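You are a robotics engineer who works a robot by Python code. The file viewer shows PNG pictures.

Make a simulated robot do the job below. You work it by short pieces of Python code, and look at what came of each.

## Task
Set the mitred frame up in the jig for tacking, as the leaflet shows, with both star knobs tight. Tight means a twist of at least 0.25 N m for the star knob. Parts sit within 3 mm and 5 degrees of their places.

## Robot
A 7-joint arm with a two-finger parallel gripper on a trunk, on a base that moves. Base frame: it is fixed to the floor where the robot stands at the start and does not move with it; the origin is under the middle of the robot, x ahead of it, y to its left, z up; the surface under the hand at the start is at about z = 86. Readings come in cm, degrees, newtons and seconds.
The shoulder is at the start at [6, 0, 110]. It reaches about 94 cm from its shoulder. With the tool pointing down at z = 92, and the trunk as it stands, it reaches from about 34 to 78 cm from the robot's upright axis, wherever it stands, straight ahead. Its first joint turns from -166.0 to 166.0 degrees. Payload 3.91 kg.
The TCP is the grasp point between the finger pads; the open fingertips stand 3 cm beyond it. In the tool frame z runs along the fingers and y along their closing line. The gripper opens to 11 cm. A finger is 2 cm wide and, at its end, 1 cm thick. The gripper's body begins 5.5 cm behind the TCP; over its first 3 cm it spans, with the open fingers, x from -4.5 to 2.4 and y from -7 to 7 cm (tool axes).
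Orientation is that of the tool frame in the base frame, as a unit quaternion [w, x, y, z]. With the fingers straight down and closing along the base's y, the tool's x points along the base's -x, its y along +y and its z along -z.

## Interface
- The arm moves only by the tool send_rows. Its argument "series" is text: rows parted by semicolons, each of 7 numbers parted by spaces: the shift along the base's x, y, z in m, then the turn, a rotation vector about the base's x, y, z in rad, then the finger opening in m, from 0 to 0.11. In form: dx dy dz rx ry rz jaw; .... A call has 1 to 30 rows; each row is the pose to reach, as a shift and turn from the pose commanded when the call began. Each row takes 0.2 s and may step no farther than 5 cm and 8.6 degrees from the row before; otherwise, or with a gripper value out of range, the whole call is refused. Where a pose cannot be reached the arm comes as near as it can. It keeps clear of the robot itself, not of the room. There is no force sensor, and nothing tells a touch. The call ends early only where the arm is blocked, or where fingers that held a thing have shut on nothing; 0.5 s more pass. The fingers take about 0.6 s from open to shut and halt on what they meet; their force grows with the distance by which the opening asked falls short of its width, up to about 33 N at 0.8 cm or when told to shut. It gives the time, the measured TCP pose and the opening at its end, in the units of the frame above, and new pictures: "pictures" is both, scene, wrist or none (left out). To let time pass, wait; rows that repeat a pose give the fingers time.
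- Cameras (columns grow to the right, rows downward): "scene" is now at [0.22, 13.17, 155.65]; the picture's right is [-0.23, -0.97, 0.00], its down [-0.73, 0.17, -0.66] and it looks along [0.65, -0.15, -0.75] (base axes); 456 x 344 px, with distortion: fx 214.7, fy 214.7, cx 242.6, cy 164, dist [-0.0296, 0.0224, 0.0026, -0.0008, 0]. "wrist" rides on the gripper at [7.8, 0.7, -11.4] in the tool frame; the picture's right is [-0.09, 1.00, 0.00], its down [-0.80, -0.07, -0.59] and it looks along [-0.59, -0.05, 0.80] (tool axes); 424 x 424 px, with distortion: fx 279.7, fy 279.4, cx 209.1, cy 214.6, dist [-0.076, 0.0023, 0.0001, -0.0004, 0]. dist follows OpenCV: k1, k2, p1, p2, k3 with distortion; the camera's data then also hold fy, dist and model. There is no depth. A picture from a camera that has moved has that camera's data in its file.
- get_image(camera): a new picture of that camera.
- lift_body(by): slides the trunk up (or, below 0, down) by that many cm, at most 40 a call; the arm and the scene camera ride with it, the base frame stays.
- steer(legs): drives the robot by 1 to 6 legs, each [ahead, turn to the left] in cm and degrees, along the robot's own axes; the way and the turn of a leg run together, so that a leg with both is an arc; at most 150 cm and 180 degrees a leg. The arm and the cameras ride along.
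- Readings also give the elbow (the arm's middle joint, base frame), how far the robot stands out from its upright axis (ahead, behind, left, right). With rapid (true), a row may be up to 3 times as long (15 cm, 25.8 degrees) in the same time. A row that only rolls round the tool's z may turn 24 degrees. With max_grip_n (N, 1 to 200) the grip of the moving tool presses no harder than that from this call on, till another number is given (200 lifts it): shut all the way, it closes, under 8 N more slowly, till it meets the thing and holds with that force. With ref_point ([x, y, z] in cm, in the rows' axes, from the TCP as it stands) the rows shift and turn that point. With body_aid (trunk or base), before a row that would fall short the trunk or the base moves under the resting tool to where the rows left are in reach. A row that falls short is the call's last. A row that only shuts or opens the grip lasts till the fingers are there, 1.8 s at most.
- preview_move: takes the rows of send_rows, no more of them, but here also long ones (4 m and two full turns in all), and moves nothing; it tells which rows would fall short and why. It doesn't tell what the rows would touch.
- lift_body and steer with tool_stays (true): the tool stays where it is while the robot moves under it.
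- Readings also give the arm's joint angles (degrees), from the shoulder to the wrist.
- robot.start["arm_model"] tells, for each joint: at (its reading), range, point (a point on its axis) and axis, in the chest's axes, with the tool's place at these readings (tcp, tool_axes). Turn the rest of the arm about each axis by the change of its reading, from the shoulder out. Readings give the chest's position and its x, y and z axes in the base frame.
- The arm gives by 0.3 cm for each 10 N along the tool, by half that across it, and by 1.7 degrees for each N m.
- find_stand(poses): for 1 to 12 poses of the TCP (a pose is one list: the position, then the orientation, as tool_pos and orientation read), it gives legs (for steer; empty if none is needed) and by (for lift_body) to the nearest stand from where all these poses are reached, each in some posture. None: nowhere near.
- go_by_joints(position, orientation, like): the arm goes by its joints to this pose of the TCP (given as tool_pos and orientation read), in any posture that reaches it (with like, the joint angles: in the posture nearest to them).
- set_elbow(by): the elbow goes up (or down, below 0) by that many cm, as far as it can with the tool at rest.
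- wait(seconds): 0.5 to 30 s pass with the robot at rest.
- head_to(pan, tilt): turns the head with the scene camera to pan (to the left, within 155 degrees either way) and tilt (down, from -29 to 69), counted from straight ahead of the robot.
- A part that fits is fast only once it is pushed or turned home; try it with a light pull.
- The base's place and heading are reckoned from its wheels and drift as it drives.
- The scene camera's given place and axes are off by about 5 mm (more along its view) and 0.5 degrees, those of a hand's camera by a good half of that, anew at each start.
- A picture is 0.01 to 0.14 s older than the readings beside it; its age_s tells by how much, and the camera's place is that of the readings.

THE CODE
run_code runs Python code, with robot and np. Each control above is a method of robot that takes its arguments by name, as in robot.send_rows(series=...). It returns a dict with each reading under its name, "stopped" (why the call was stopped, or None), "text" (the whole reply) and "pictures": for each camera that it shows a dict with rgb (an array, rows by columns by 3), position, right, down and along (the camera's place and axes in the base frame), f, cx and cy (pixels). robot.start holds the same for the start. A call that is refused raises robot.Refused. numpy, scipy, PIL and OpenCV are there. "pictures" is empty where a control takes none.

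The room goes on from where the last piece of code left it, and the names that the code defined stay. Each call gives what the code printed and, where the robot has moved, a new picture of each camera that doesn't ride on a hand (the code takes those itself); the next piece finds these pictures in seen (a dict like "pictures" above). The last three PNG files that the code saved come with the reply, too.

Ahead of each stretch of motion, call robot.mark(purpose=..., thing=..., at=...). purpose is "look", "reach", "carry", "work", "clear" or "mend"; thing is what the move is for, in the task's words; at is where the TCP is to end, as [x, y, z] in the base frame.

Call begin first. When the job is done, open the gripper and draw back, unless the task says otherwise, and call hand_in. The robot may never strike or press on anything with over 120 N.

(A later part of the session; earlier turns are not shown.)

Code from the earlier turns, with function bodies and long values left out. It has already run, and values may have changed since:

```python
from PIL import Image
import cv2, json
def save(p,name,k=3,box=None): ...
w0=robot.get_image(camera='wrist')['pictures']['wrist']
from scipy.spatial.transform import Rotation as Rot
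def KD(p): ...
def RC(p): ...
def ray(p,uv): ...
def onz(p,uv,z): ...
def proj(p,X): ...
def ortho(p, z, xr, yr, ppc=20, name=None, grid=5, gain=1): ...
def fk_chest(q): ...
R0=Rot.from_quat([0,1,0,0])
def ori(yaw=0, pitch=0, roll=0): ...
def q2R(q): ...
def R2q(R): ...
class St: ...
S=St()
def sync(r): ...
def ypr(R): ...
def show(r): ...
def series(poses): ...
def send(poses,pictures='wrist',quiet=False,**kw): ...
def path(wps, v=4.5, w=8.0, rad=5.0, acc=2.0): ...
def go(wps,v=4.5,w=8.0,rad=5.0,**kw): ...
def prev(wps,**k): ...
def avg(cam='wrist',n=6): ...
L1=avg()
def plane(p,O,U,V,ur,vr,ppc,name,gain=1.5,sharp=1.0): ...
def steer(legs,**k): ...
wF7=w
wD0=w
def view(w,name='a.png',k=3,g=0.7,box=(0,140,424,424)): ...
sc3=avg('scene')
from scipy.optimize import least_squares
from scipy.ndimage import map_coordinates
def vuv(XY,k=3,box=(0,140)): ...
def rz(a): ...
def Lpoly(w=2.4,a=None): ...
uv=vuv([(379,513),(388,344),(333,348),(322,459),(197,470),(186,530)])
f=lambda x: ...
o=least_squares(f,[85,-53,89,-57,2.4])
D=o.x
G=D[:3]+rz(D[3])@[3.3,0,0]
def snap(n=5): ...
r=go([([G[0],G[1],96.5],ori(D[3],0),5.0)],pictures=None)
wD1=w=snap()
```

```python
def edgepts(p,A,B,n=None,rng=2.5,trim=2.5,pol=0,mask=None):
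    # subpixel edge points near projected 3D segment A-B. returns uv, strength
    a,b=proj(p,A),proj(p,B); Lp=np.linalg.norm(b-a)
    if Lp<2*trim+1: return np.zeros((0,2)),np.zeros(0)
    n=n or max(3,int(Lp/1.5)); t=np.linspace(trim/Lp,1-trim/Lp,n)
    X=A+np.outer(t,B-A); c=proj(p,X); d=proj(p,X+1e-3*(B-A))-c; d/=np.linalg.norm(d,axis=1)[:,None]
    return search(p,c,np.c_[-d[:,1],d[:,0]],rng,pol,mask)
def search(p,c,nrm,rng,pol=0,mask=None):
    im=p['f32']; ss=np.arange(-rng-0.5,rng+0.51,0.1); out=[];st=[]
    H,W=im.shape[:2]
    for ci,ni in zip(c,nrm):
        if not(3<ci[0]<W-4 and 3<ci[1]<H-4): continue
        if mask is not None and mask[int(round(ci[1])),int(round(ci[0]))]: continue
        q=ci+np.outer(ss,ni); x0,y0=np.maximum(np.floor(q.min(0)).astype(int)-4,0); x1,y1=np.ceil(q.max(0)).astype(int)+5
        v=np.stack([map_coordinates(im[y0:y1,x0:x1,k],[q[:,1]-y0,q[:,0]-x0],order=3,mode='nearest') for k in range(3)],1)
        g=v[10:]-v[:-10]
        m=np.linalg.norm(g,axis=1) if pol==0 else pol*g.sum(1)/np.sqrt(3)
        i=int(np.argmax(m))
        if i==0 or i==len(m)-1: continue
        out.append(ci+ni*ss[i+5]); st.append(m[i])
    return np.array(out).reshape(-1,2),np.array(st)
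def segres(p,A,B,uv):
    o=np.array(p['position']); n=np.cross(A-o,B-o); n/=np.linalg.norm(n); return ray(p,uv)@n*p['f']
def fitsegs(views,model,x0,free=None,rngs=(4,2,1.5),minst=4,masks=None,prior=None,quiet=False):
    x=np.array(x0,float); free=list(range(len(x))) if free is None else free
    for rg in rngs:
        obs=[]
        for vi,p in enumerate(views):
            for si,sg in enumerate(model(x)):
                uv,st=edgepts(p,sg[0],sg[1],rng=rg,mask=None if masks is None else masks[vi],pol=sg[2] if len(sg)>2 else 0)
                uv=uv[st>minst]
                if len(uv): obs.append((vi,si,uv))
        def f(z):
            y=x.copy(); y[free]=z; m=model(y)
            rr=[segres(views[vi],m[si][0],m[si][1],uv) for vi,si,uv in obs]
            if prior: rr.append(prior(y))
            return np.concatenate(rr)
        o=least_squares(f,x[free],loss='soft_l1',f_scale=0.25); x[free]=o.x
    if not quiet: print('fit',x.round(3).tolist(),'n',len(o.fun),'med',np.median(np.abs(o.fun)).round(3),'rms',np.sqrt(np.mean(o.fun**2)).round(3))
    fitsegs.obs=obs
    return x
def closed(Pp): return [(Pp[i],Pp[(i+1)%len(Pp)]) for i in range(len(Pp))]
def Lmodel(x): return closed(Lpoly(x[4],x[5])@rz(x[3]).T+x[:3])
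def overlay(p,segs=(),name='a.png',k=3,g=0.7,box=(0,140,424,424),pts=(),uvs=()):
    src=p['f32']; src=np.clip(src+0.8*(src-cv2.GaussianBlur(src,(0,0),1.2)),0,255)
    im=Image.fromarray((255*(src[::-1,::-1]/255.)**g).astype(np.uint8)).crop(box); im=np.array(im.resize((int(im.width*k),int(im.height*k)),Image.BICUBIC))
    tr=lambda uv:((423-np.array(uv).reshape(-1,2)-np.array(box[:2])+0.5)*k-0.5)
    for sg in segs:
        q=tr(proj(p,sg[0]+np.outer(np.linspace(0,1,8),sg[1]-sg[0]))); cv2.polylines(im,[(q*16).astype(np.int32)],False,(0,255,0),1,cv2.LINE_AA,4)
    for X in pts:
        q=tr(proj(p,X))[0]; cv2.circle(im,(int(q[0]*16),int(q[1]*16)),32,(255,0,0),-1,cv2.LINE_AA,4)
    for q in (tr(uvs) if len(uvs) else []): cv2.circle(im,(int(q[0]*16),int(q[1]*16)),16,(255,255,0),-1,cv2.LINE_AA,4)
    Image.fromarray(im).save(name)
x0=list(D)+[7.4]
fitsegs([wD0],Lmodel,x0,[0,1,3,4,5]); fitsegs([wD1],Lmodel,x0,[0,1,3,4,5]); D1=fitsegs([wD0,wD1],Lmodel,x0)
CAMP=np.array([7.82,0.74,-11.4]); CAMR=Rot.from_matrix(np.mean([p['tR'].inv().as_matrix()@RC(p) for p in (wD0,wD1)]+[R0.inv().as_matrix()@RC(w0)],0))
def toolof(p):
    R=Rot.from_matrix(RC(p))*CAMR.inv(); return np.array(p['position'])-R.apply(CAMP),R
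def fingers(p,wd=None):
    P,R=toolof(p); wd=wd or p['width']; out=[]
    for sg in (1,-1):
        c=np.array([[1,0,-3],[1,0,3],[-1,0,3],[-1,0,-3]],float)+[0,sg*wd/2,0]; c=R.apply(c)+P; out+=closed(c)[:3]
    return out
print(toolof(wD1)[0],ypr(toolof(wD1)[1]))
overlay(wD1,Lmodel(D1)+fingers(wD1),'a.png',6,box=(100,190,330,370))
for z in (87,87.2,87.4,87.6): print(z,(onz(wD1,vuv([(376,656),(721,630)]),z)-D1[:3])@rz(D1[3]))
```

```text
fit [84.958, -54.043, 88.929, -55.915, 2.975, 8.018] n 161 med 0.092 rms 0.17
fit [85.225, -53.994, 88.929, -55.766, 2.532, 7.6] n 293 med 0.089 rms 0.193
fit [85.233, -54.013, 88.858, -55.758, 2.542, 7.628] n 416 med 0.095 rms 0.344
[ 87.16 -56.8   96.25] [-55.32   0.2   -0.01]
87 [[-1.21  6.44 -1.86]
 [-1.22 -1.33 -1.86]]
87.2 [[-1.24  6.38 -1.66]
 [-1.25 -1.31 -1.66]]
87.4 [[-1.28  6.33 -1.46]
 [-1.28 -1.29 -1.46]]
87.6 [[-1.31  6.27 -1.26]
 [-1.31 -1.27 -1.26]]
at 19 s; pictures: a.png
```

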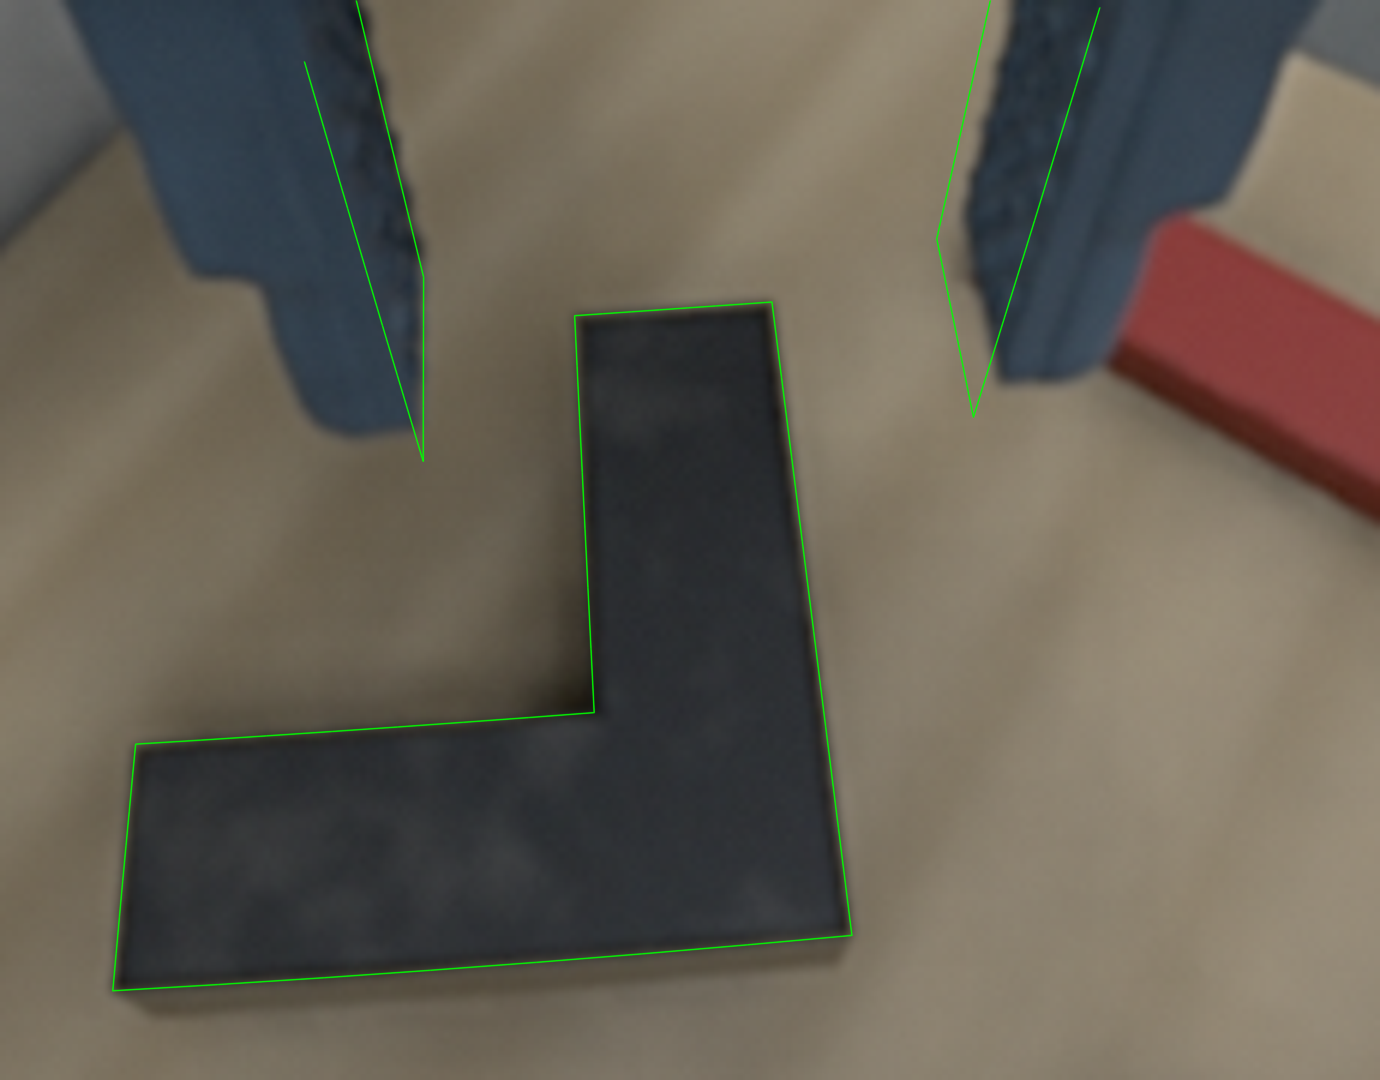

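```python
def intool(p):
    q=dict(p); q['position']=CAMP.copy(); M=CAMR.as_matrix(); q['right'],q['down'],q['along']=M[:,0],M[:,1],M[:,2]; return q
ims=[]
for p,wd in ((L1,11.0),(wD0,7.15),(wF7,7.15),(wD1,5.18)):
    q=intool(p); ys=[];xs=[]
    for sg in (1,-1):
        y0=sg*wd/2*1.04-0.1
        uv,st=edgepts(q,np.array([0.6,y0,3]),np.array([-1.2,y0,3]),rng=5)
        X=onz(q,uv,3); ys.append(np.median(X[:,1]))
        uv,st=edgepts(q,np.array([0.7,ys[-1],3]),np.array([0.7,ys[-1]+sg*0.6,3]),rng=4,trim=2)
        xs.append(np.median(onz(q,uv,3)[:,0]))
    print(wd,np.round(ys,3),'gap %.3f mid %.3f'%(ys[0]-ys[1],np.mean(ys)),np.round(xs,3))
```

```text
11.0 [ 5.64 -5.92] gap 11.568 mid -0.140 [0.65 0.82]
7.15 [ 3.65 -3.92] gap 7.571 mid -0.132 [0.68 0.72]
7.15 [ 3.65 -3.93] gap 7.583 mid -0.137 [0.69 0.71]
5.18 [ 2.6 -2.9] gap 5.500 mid -0.145 [0.68 0.7 ]
at 19 s; pictures: none, as the robot has not moved
```

```python
TIP=np.array([0,-0.10,2.4])
def aim(p,tip,R):
    # command that brings the fingertip centre to 'tip' with orientation R, both as seen in picture p
    P0,Rm=toolof(p); Pt=np.array(tip,float)-R.apply(TIP)
    return p['cP']+(Pt-P0), R
def grip(j=0,**k): return send([(S.P,S.R,j)],pictures=None,**k)
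Dn=fitsegs([wD1],Lmodel,list(D1[:2])+[89.05]+list(D1[3:]),[0,1,3,4,5])
tip=Dn[:3]+rz(Dn[3])@[3.0,0,-1.3]
P,R=aim(wD1,tip,ori(Dn[3]-0.1,0)); print(P)
robot.mark(purpose='reach',thing='corner stop',at=P.tolist())
r=go([(P,R,4.2)],v=2.5,pictures=None)
wD2=snap(); fitsegs([wD2],lambda x:[Lmodel(x)[i] for i in(1,4,5)]+[(Lmodel(x)[0][0],(2*Lmodel(x)[0][0]+Lmodel(x)[0][1])/3),((Lmodel(x)[3][0]+Lmodel(x)[3][1])/2,Lmodel(x)[3][1])],Dn,[0,1,2,3])
overlay(wD2,Lmodel(Dn),'a.png')
```

```text
fit [85.212, -53.967, 89.05, -55.768, 2.515, 7.55] n 293 med 0.089 rms 0.193
[ 86.96 -56.47  90.4 ]
t 20.4 stopped None | pos [87.02, -56.4, 90.32] cmd [ 86.96 -56.47  90.4 ] ypr [-55.79   0.31  -0.1 ] w 4.37 | q [11.1, 69.7, -7.2, 41.3, 7.0, 69.2, 37.7] base [12.8, -37.15, -2.1] chest z 109.98
fit [85.099, -54.05, 89.223, -55.679, 2.515, 7.55] n 245 med 0.092 rms 0.155
at 20 s; pictures: scene, a.png
```

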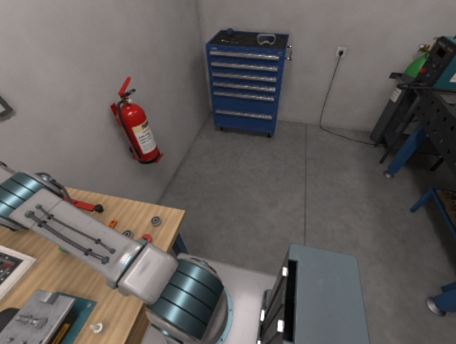

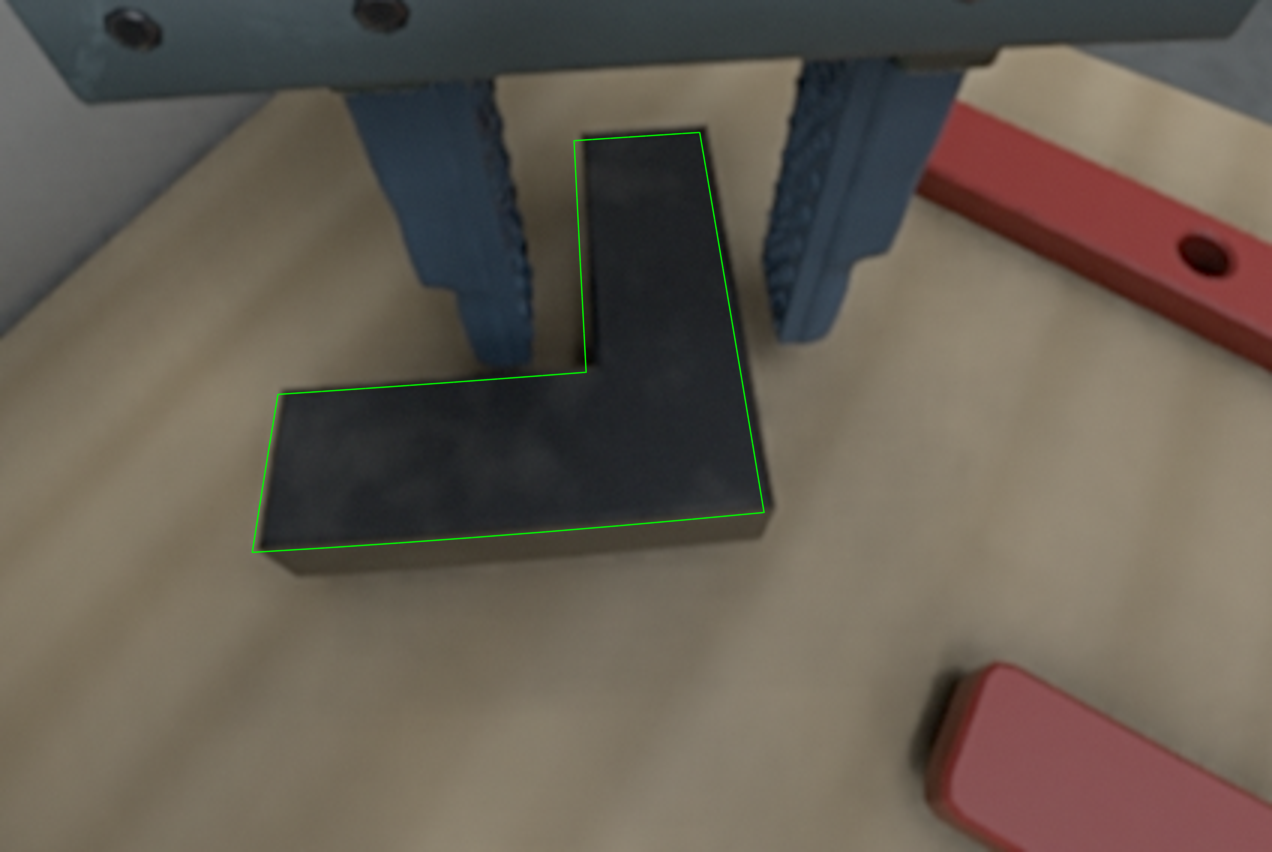

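```python
def part(sg,a,b): return (sg[0]+a*(sg[1]-sg[0]),sg[0]+b*(sg[1]-sg[0]))+tuple(sg[2:])
def inhand(p):
    # camera in the 'hand frame': origin TCP, axes as the base's when the tool is at ori(0,0)
    q=dict(p); q['position']=R0.apply(CAMP); M=(R0*CAMR).as_matrix(); q['right'],q['down'],q['along']=M[:,0],M[:,1],M[:,2]; return q
def Lheld(x,side=1):
    M=Rot.from_euler('ZYX',[x[3],x[6],x[7]],degrees=True).as_matrix()
    Pp=Lpoly(x[4],x[5])*[1,side,1]
    m=closed(Pp@M.T+x[:3]); b=closed((Pp-[0,0,x[8]])@M.T+x[:3])
    return [m[1],m[4],m[5],part(m[0],0,0.35),m[3],b[5]]
hD0=fitsegs([inhand(wD2)],Lheld,[-3,-0.1,-1.1,0,2.515,7.55,0,0,1.5],[0,1,2,3,8])
r=grip(0)
wD3=snap(); hD1=fitsegs([inhand(wD3)],Lheld,hD0,[0,1,2,3,8])
robot.mark(purpose='carry',thing='corner stop',at=[66,35,93])
r=go([(S.P+[-0.3,0,5],None,0),([72,-52,110],ori(-20),0)],pictures=None)
wD4=snap(); hD2=fitsegs([inhand(wD4)],Lheld,hD1,[0,1,2,3,8]); fitsegs([inhand(wD4)],Lheld,hD2,[0,1,2,3,6,7,8])
overlay(inhand(wD4),Lheld(hD2),'a.png')
```

```text
fit [-3.056, -0.255, -1.03, 0.068, 2.515, 7.55, 0.0, 0.0, 1.77] n 370 med 0.093 rms 0.209
t 21.3 stopped None | pos [86.98, -56.37, 90.16] cmd [ 86.96 -56.47  90.4 ] ypr [-55.79   0.31  -0.1 ] w 2.47 | q [11.1, 69.7, -7.2, 41.3, 7.0, 69.1, 37.7] base [12.8, -37.15, -2.1] chest z 109.97
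fit [-3.055, -0.119, -0.956, 0.178, 2.515, 7.55, 0.0, 0.0, 1.755] n 381 med 0.095 rms 0.223
t 24.0 stopped None | pos [71.79, -51.94, 109.86] cmd [ 72. -52. 110.] ypr [-20.04  -0.07  -0.25] w 2.47 | q [12.7, 29.2, -0.8, 85.1, 0.3, 65.8, 4.4] base [12.8, -37.15, -2.1] chest z 109.97
fit [-3.036, -0.119, -0.995, 0.135, 2.515, 7.55, 0.0, 0.0, 1.733] n 382 med 0.098 rms 0.194
fit [-3.023, -0.125, -1.039, 0.203, 2.515, 7.55, -0.368, 0.314, 1.778] n 383 med 0.089 rms 0.174
at 24 s; pictures: scene, a.png
```

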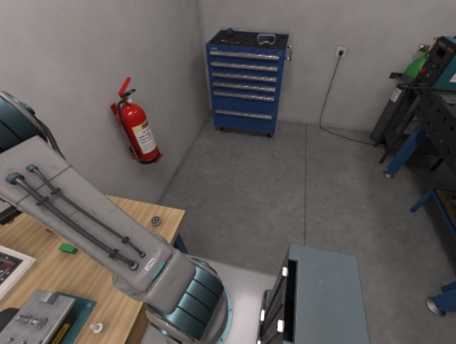

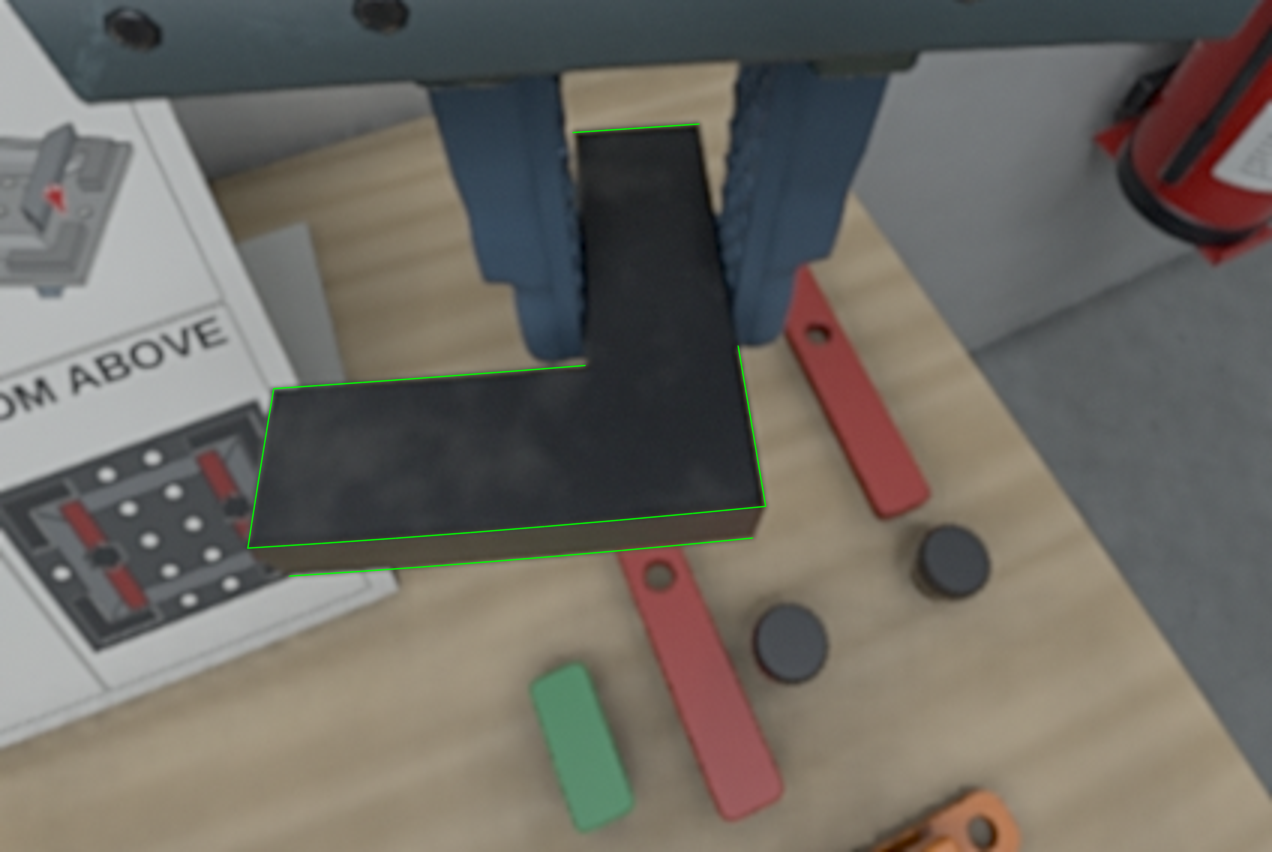

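```python
r=go([([54.5,-45,108],ori(75),0)],pictures=None)
wS2=snap(); view(wS2,'a.png')
r=steer([[-3,0],[-14.5,77]],tool_stays=True)
```

```text
t 27.2 stopped None | pos [54.43, -45.05, 107.93] cmd [ 54.5 -45.  108. ] ypr [74.89 -0.02  0.16] w 2.47 | q [24.1, 5.2, 14.7, 123.9, -1.6, 51.3, -85.3] base [12.8, -37.15, -2.1] chest z 109.97
t 39.4 stopped None | pos [54.45, -44.72, 107.88] cmd [ 54.45 -44.72 107.88] ypr [75.46 -0.23 -0.11] w 2.47 | q [69.6, 29.5, -16.1, 89.3, 8.6, 62.2, -87.9] base [-1.04, -44.95, 74.9] chest z 110.0
stands out [25.7, 25.1, 25.8, 59.3]
at 39 s; pictures: scene, a.png
```

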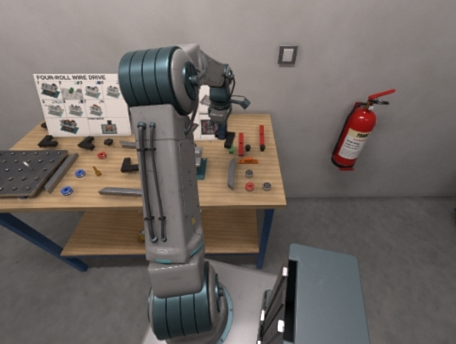

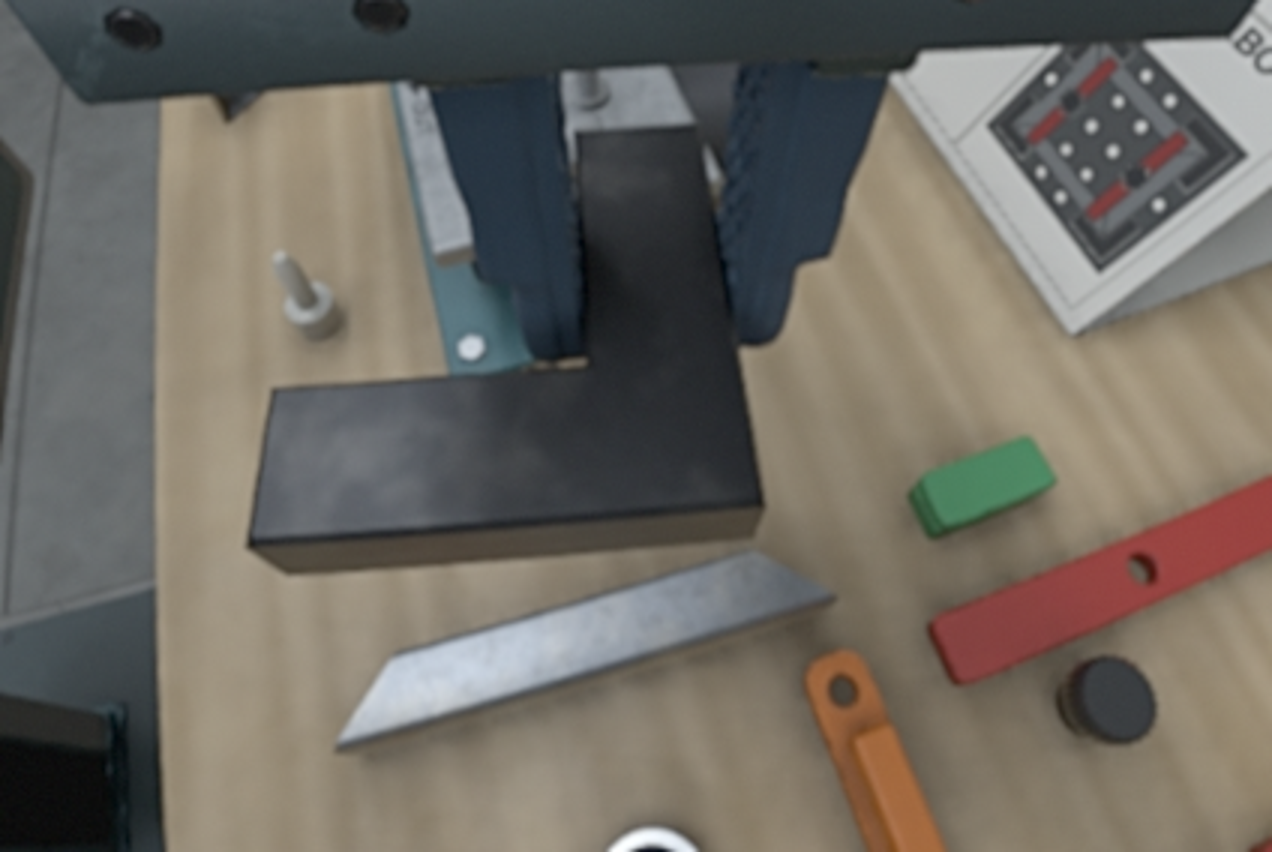

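```python
sc4=avg('scene')
def bench(sc,y0,y1):
    ex=lambda y:38.3+0.035*y
    uv,st=edgepts(sc,np.array([ex(y0),y0,86]),np.array([ex(y1),y1,86]),rng=4); X=onz(sc,uv,86)
    print('bench edge off by',np.median(X[:,0]-ex(X[:,1])).round(2),'at y',y0,y1)
bench(sc4,-65,-45); bench(sc4,-15,10); bench(sc4,15,40)
ortho(sc4,86,(25,100),(-75,60),11,'a.png')
```

```text
bench edge off by 0.0 at y -65 -45
bench edge off by 0.09 at y -15 10
bench edge off by 0.22 at y 15 40
at 39 s; pictures: a.png
```

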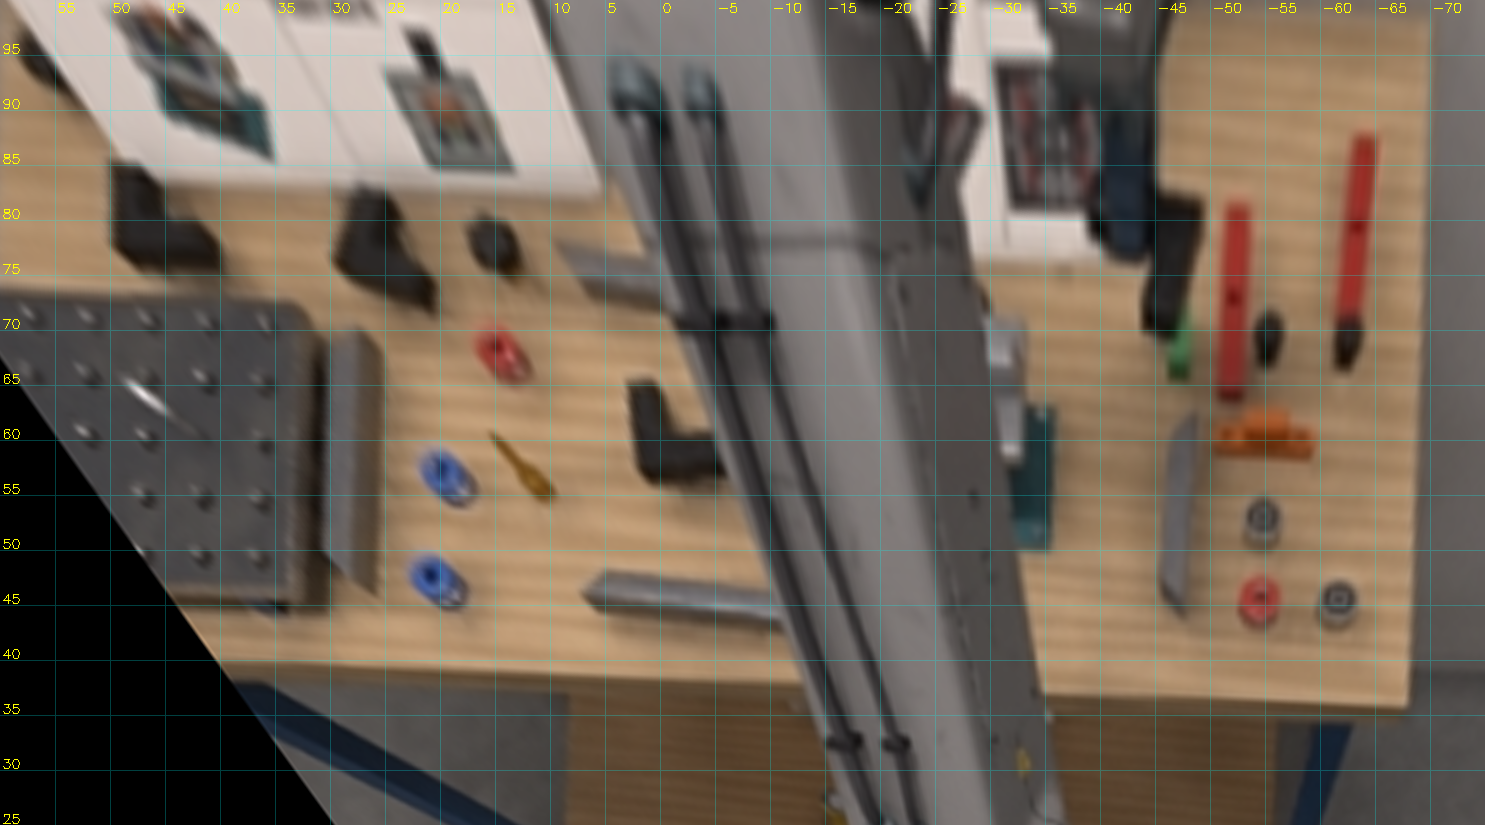

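```python
r=steer([[28,0],[39,13.1]])
wJ0=snap(); view(wJ0,'a.png')
sc5=avg('scene'); bench(sc5,-30,0); bench(sc5,45,58); save(sc5,'b.png',3)
```

```text
t 43.5 stopped None | pos [66.58, 33.1, 107.82] cmd [ 66.58  33.1  107.82] ypr [87.57 -0.16 -0.17] w 2.47 | q [69.6, 29.5, -16.1, 89.3, 8.6, 62.2, -87.9] base [11.91, 21.35, 87.2] chest z 110.0
stands out [25.0, 25.4, 25.8, 59.3]
bench edge off by -0.48 at y -30 0
bench edge off by 0.04 at y 45 58
at 44 s; pictures: scene, a.png, b.png
```

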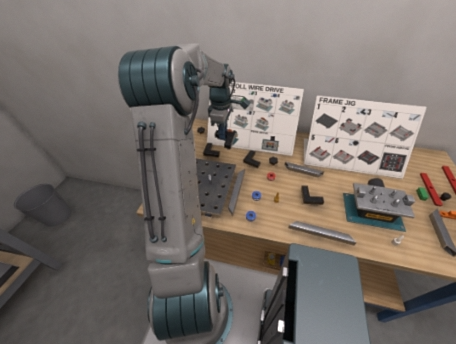

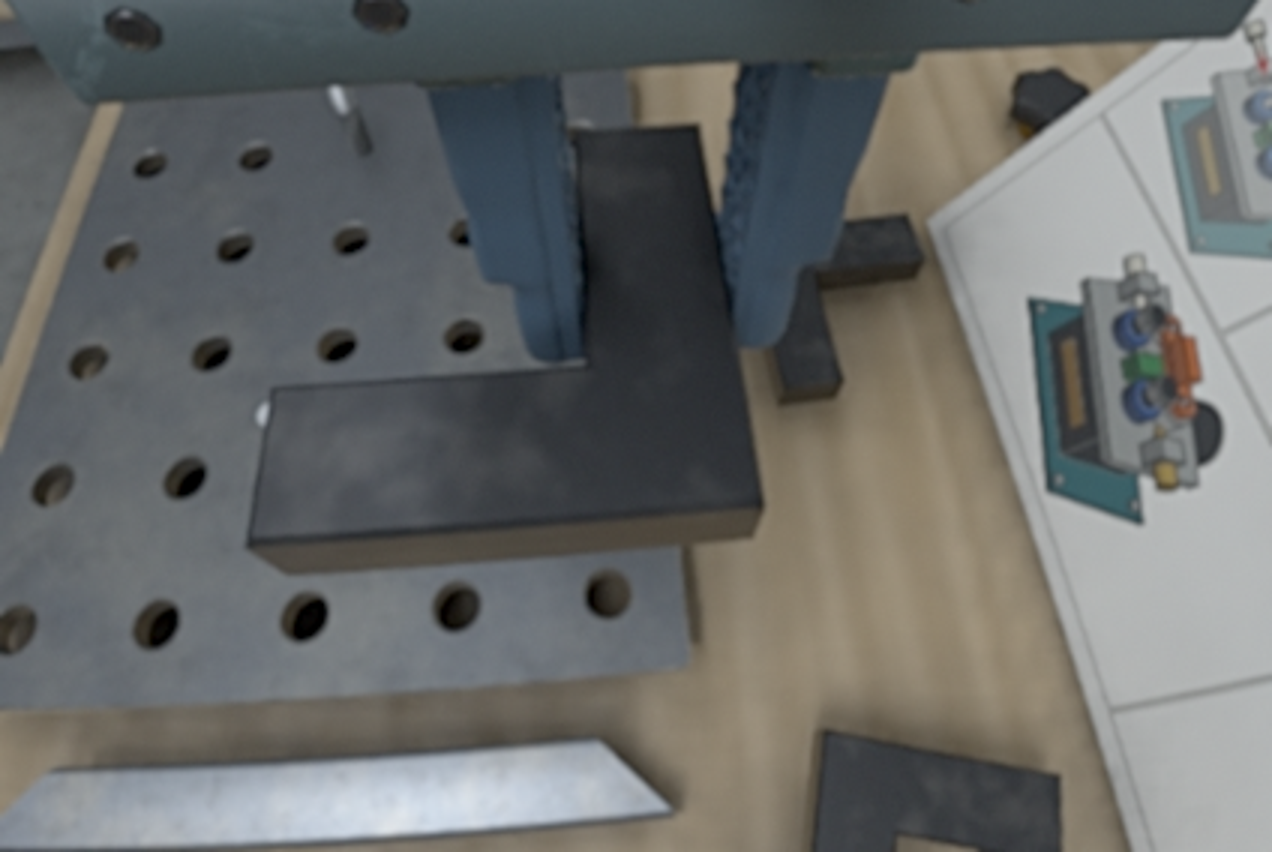

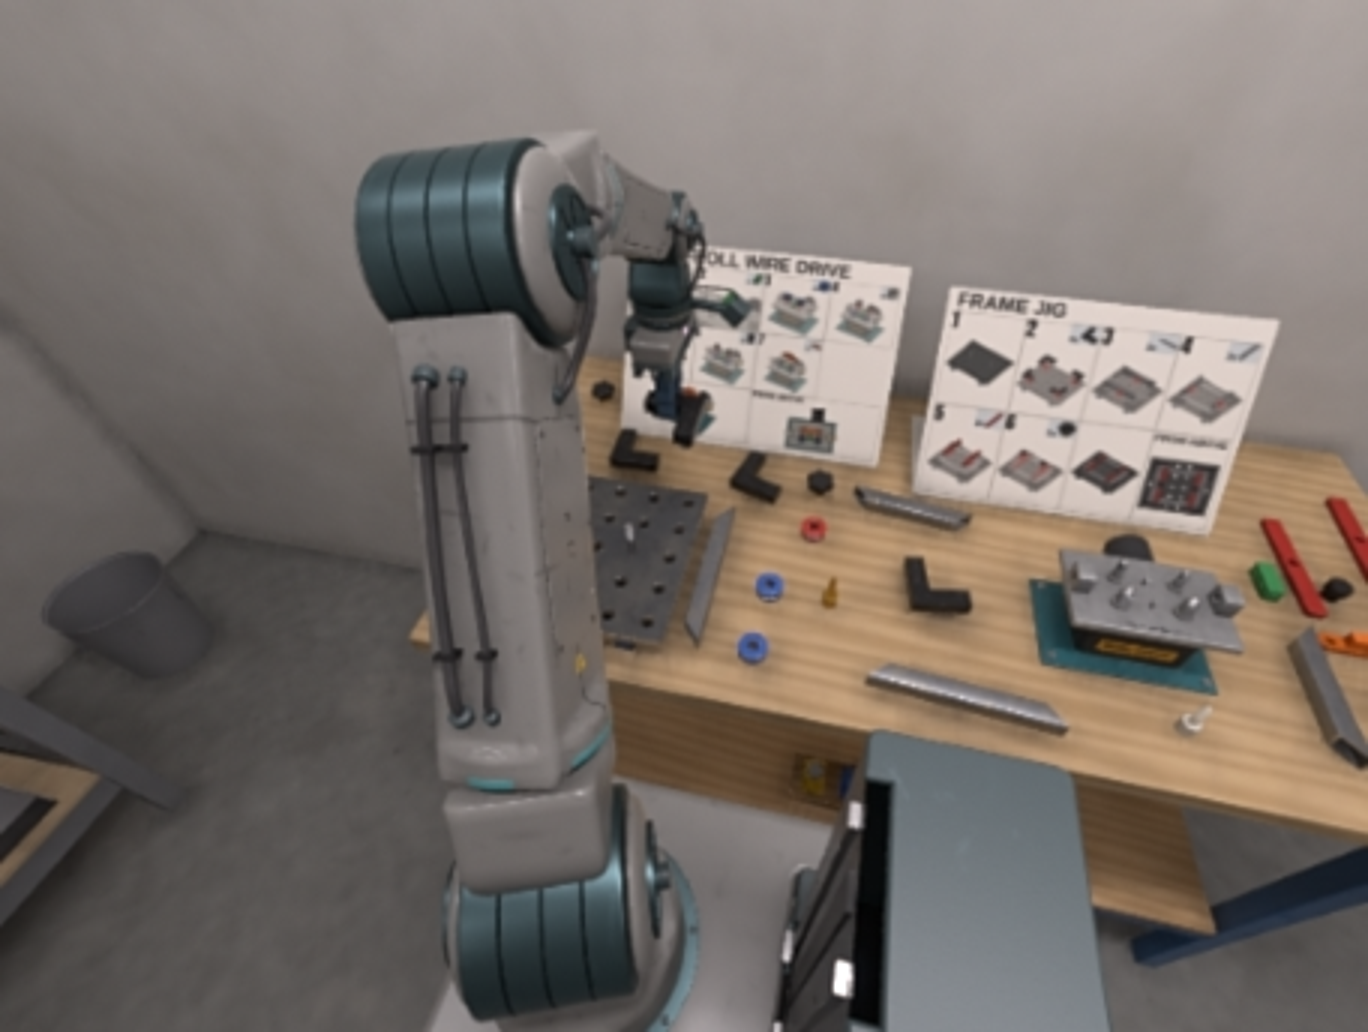

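```python
HOL=np.array([[X,Y,0] for X in(-10,-5,0,5,10) for Y in(-12.5,-7.5,-2.5,2.5,7.5,12.5) if not(X==0 and abs(Y)==7.5)],float)
def JM(x): return Rot.from_euler('ZYX',[x[3],x[4],x[5]],degrees=True).as_matrix()
def JP(x,P): return np.array(P,float)@JM(x).T+x[:3]
pp=[(10,-12.5,608,594),(5,-12.5,456,606),(0,-12.5,305,616),(-5,-12.5,157,624),(-5,-7.5,185,478),(-10,-7.5,53,485),(5,-2.5,463,336),(0,-2.5,337,345),(-5,-2.5,211,353),(-10,-2.5,88,361),(0,2.5,350,239),(-5,2.5,234,246),(-10,2.5,120,255),(-5,7.5,255,156),(-10,7.5,149,164)]
pp=np.array(pp,float)
o=least_squares(lambda x:(proj(wJ0,JP(x,np.c_[pp[:,:2],0*pp[:,0]]))-vuv(pp[:,2:])).ravel(),[57,45,89,-2,0,0]); print(o.x,np.abs(o.fun).max())
def hullmask(m,p,X,dil=3):
    uv=proj(p,X); h=cv2.convexHull(np.clip(uv,-500,900).astype(np.int32)); cv2.fillConvexPoly(m,h,1); cv2.polylines(m,[h],True,1,2*dil+1)
def boxpts(x0,x1,y0,y1,z0,z1): return np.array([[a,b,c] for a in(x0,x1) for b in(y0,y1) for c in(z0,z1)],float)
def handmask(p,held=(),world=()):
    m=np.zeros((424,424),np.uint8); m[246:]=1; q=inhand(p); h=p['width']/2
    for sg in(1,-1):
        hullmask(m,q,boxpts(-1.05,1.05,sg*h-.1,sg*(h+1.15)-.1,-2.45,1),2); hullmask(m,q,boxpts(-1.1,1.1,sg*h-.1,sg*(h+1.7)-.1,0,4.5),2)
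    for X in held: hullmask(m,q,X)
    for X in world: hullmask(m,p,X)
    return m
def Lboxes(x,side=1,H=1.8):
    M=rz(x[3]); return [boxpts(-1.27,6.3,-1.27,1.27,-H,0)*[1,side,1]@M.T+x[:3],boxpts(-1.27,1.27,-1.27,6.3,-H,0)*[1,side,1]@M.T+x[:3]]
PLACED=[]  # boxes in jig frame
STUDS=[boxpts(-.45,.45,y-.45,y+.45,0,5.5) for y in(-7.5,7.5)]
def fitjig(p,x0,held=(),free=(0,1,2,3),rngs=(3,1.5,1.0),quiet=False,edges=True,extra=()):
    x=np.array(x0,float); free=list(free); th=np.linspace(0,2*np.pi,28,endpoint=False); cir=np.c_[np.cos(th),np.sin(th),0*th]
    for rg in rngs:
        m=handmask(p,held,[JP(x,b) for b in PLACED+STUDS]+list(extra)); UV=[];HC=[];E=[]
        for h in HOL:
            if (JP(x,h)-p['position'])@p['along']<5: continue
            c=proj(p,JP(x,h+x[6]*cir)); 
            t=np.roll(c,-1,0)-np.roll(c,1,0); n=np.c_[t[:,1],-t[:,0]]; n/=np.linalg.norm(n,axis=1)[:,None]
            uv,st=search(p,c,n,rg,0,m); uv=uv[st>4]
            if len(uv)>=8: UV.append(uv); HC.append(np.tile(h,(len(uv),1)))
        UV=np.concatenate(UV); HC=np.concatenate(HC); d=ray(p,UV); o0=np.array(p['position'])
        def f(z):
            y=x.copy(); y[free]=z; M=JM(y); ol=(o0-y[:3])@M; dl=d@M; t=-ol[2]/dl[:,2]; Q=ol+dl*t[:,None]
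            return (np.linalg.norm((Q-HC)[:,:2],axis=1)-y[6])*p['f']/t
        o=least_squares(f,x[free],loss='cauchy',f_scale=0.3 if rg<2 else 1.0); x[free]=o.x
    if not quiet: print('jig',x.round(3).tolist(),'holes',len(np.unique(HC,axis=0)),'n',len(o.fun),'med',np.median(np.abs(o.fun)).round(3))
    fitjig.uv=UV; fitjig.hc=HC; return x
J0=fitjig(wJ0,list(o.x)+[0.8],Lboxes(hD2),free=range(7),rngs=(1.5,1,1))
J0b=fitjig(wJ0,list(J0[:4])+[0,0,0.8],Lboxes(hD2),free=(0,1,2,3,6),rngs=(1.5,1,1))
overlay(wJ0,closed(JP(J0,[[-12.5,-15,0],[12.5,-15,0],[12.5,15,0],[-12.5,15,0]])),'a.png',6,box=(0,170,250,400),uvs=fitjig.uv)
```

```text
[55.65 44.12 89.83 -2.2   0.11  0.69] 0.2969854596276491
jig [55.65, 44.105, 89.813, -2.184, -0.159, 0.076, 0.756] holes 16 n 430 med 0.17
jig [55.644, 44.11, 89.785, -2.159, 0.0, 0.0, 0.756] holes 16 n 428 med 0.177
at 44 s; pictures: a.png
```

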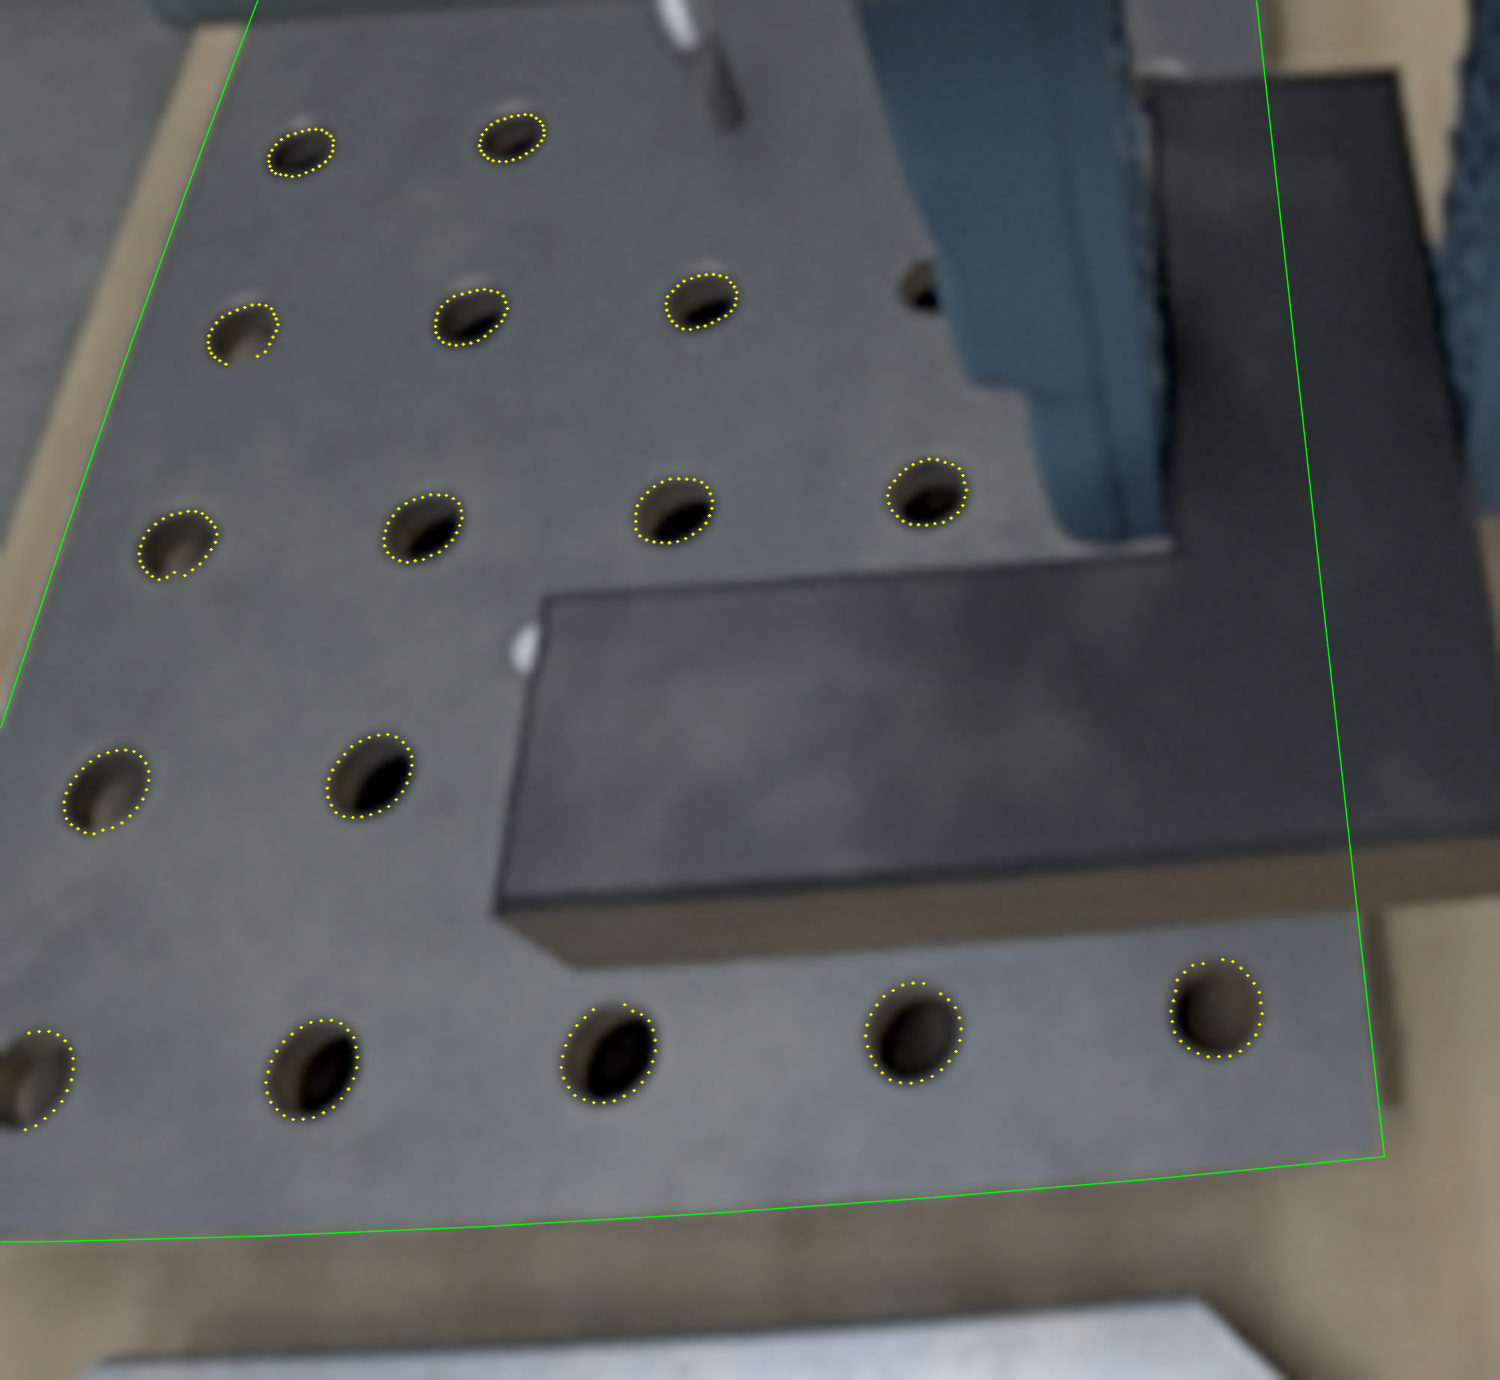

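```python
J=J0b.copy(); LOG=[]
def heldL(p,h0,side=1,free=(0,1,2,3)):
    h=np.array(h0,float); h[4:6]=2.5,7.5
    return fitsegs([inhand(p)],lambda x:Lheld(x,side),h,list(free),rngs=(3,1.5,1.2))
def H2W(p,X):
    P,R=toolof(p); return (R*R0.inv()).apply(X)+P
def placecmd(p,Jx,hp,hyaw,tj,tyaw):
    # command that brings the hand-frame point hp to jig-frame point tj, with part yaw tyaw in the jig
    P0,Rm=toolof(p); R=ori(Jx[3]+tyaw-hyaw)
    Pt=JP(Jx,tj)-(R*R0.inv()).apply(hp)
    dy=ypr(p['cR'])[0]-ypr(Rm)[0]
    return p['cP']+Pt-P0, ori(Jx[3]+tyaw-hyaw+dy)
hD=heldL(wJ0,hD2,free=(0,1,2,3,8))
P,R=placecmd(wJ0,J,hD[:3],hD[3],[10,-12.5,1.77+2.0],90); print(P,ypr(R))
robot.mark(purpose='carry',thing='corner stop',at=(P-[0,0,2]).tolist())
r=go([(P,R,0)],v=3.5,pictures=None)
def check(h,side=1,name='a.png'):
    global J
    w=snap(); h=heldL(w,h,side); J=fitjig(w,J,Lboxes(h,side)); Jf=fitjig(w,J,Lboxes(h,side),free=range(7),rngs=(1,))
    c=(H2W(w,h[:3])-J[:3])@JM(J); yw=ypr(toolof(w)[1])[0]+h[3]-J[3]; cf=(H2W(w,h[:3])-Jf[:3])@JM(Jf)
    print('stop in jig',c.round(3).tolist(),'yaw %.2f'%yw,'| free tilt',cf.round(3).tolist(),'tool ypr',ypr(toolof(w)[1])); LOG.append((w,J.copy(),Jf))
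    if name: overlay(w,[(H2W(w,a),H2W(w,b)) for a,b in Lheld(h,side)],name,uvs=fitjig.uv)
    return w,h,c,yw
w,hD,c,yw=check(hD)
```

```text
fit [-3.094, -0.099, -0.845, -0.049, 2.5, 7.5, 0.0, 0.0, 1.735] n 380 med 0.095 rms 0.163
[65.21 34.37 94.34] [87.77 -0.    0.  ]
t 45.2 stopped None | pos [64.94, 34.47, 94.33] cmd [65.21 34.37 94.34] ypr [87.73 -0.16 -0.33] w 2.47 | q [69.8, 38.3, -13.2, 99.2, 11.5, 43.6, -88.8] base [11.91, 21.35, 87.2] chest z 110.01
fit [-3.109, -0.113, -0.806, -0.023, 2.5, 7.5, 0.0, 0.0, 1.735] n 346 med 0.109 rms 0.255
jig [55.609, 43.998, 89.799, -2.031, 0.0, 0.0, 0.756] holes 3 n 76 med 0.22
jig [55.589, 44.028, 89.738, -1.993, -0.189, -0.063, 0.776] holes 3 n 76 med 0.106
stop in jig [9.818, -12.33, 3.726] yaw 89.93 | free tilt [9.844, -12.37, 3.741] tool ypr [87.92 -0.17 -0.3 ]
at 45 s; pictures: scene, a.png
```

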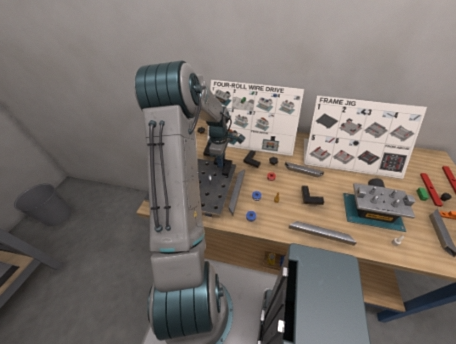

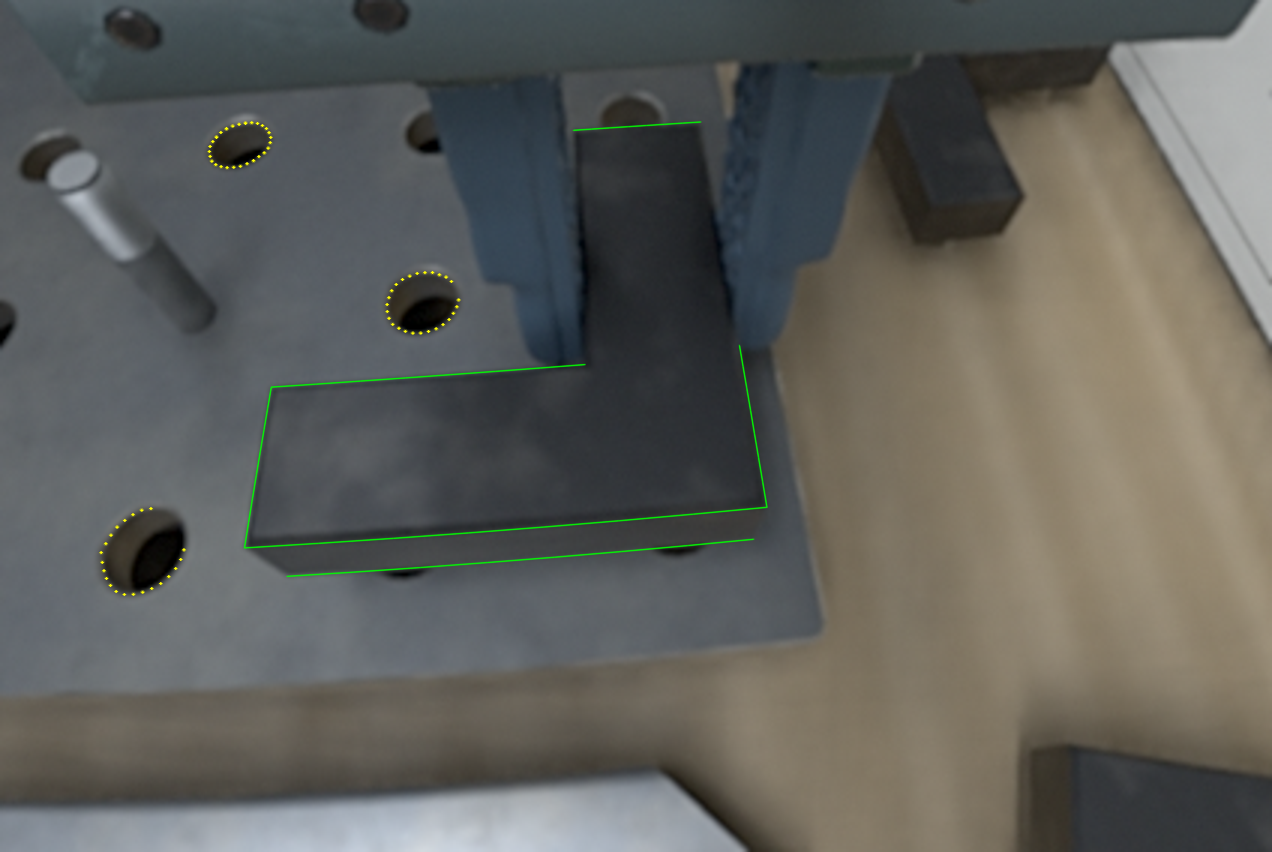

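```python
J[6]=0.775
d=JM(J)@np.array([10-9.835,-12.5+12.335,-0.6])
r=go([(S.P+d,None,0)],v=1.0,pictures=None)
w,hD,c,yw=check(hD)
```

```text
t 45.9 stopped None | pos [65.28, 34.27, 93.77] cmd [65.37 34.2  93.74] ypr [87.73 -0.16 -0.17] w 2.47 | q [70.2, 39.1, -13.1, 98.7, 11.6, 43.2, -89.1] base [11.91, 21.35, 87.2] chest z 110.0
fit [-3.108, -0.112, -0.816, -0.05, 2.5, 7.5, 0.0, 0.0, 1.735] n 364 med 0.158 rms 0.252
jig [55.662, 44.215, 89.809, -2.079, 0.0, 0.0, 0.775] holes 3 n 72 med 0.135
jig [55.67, 44.228, 89.821, -2.215, -0.114, 0.252, 0.779] holes 3 n 72 med 0.16
stop in jig [10.106, -12.553, 3.178] yaw 89.84 | free tilt [10.134, -12.528, 3.201] tool ypr [87.81 -0.24 -0.17]
at 46 s; pictures: scene, a.png
```

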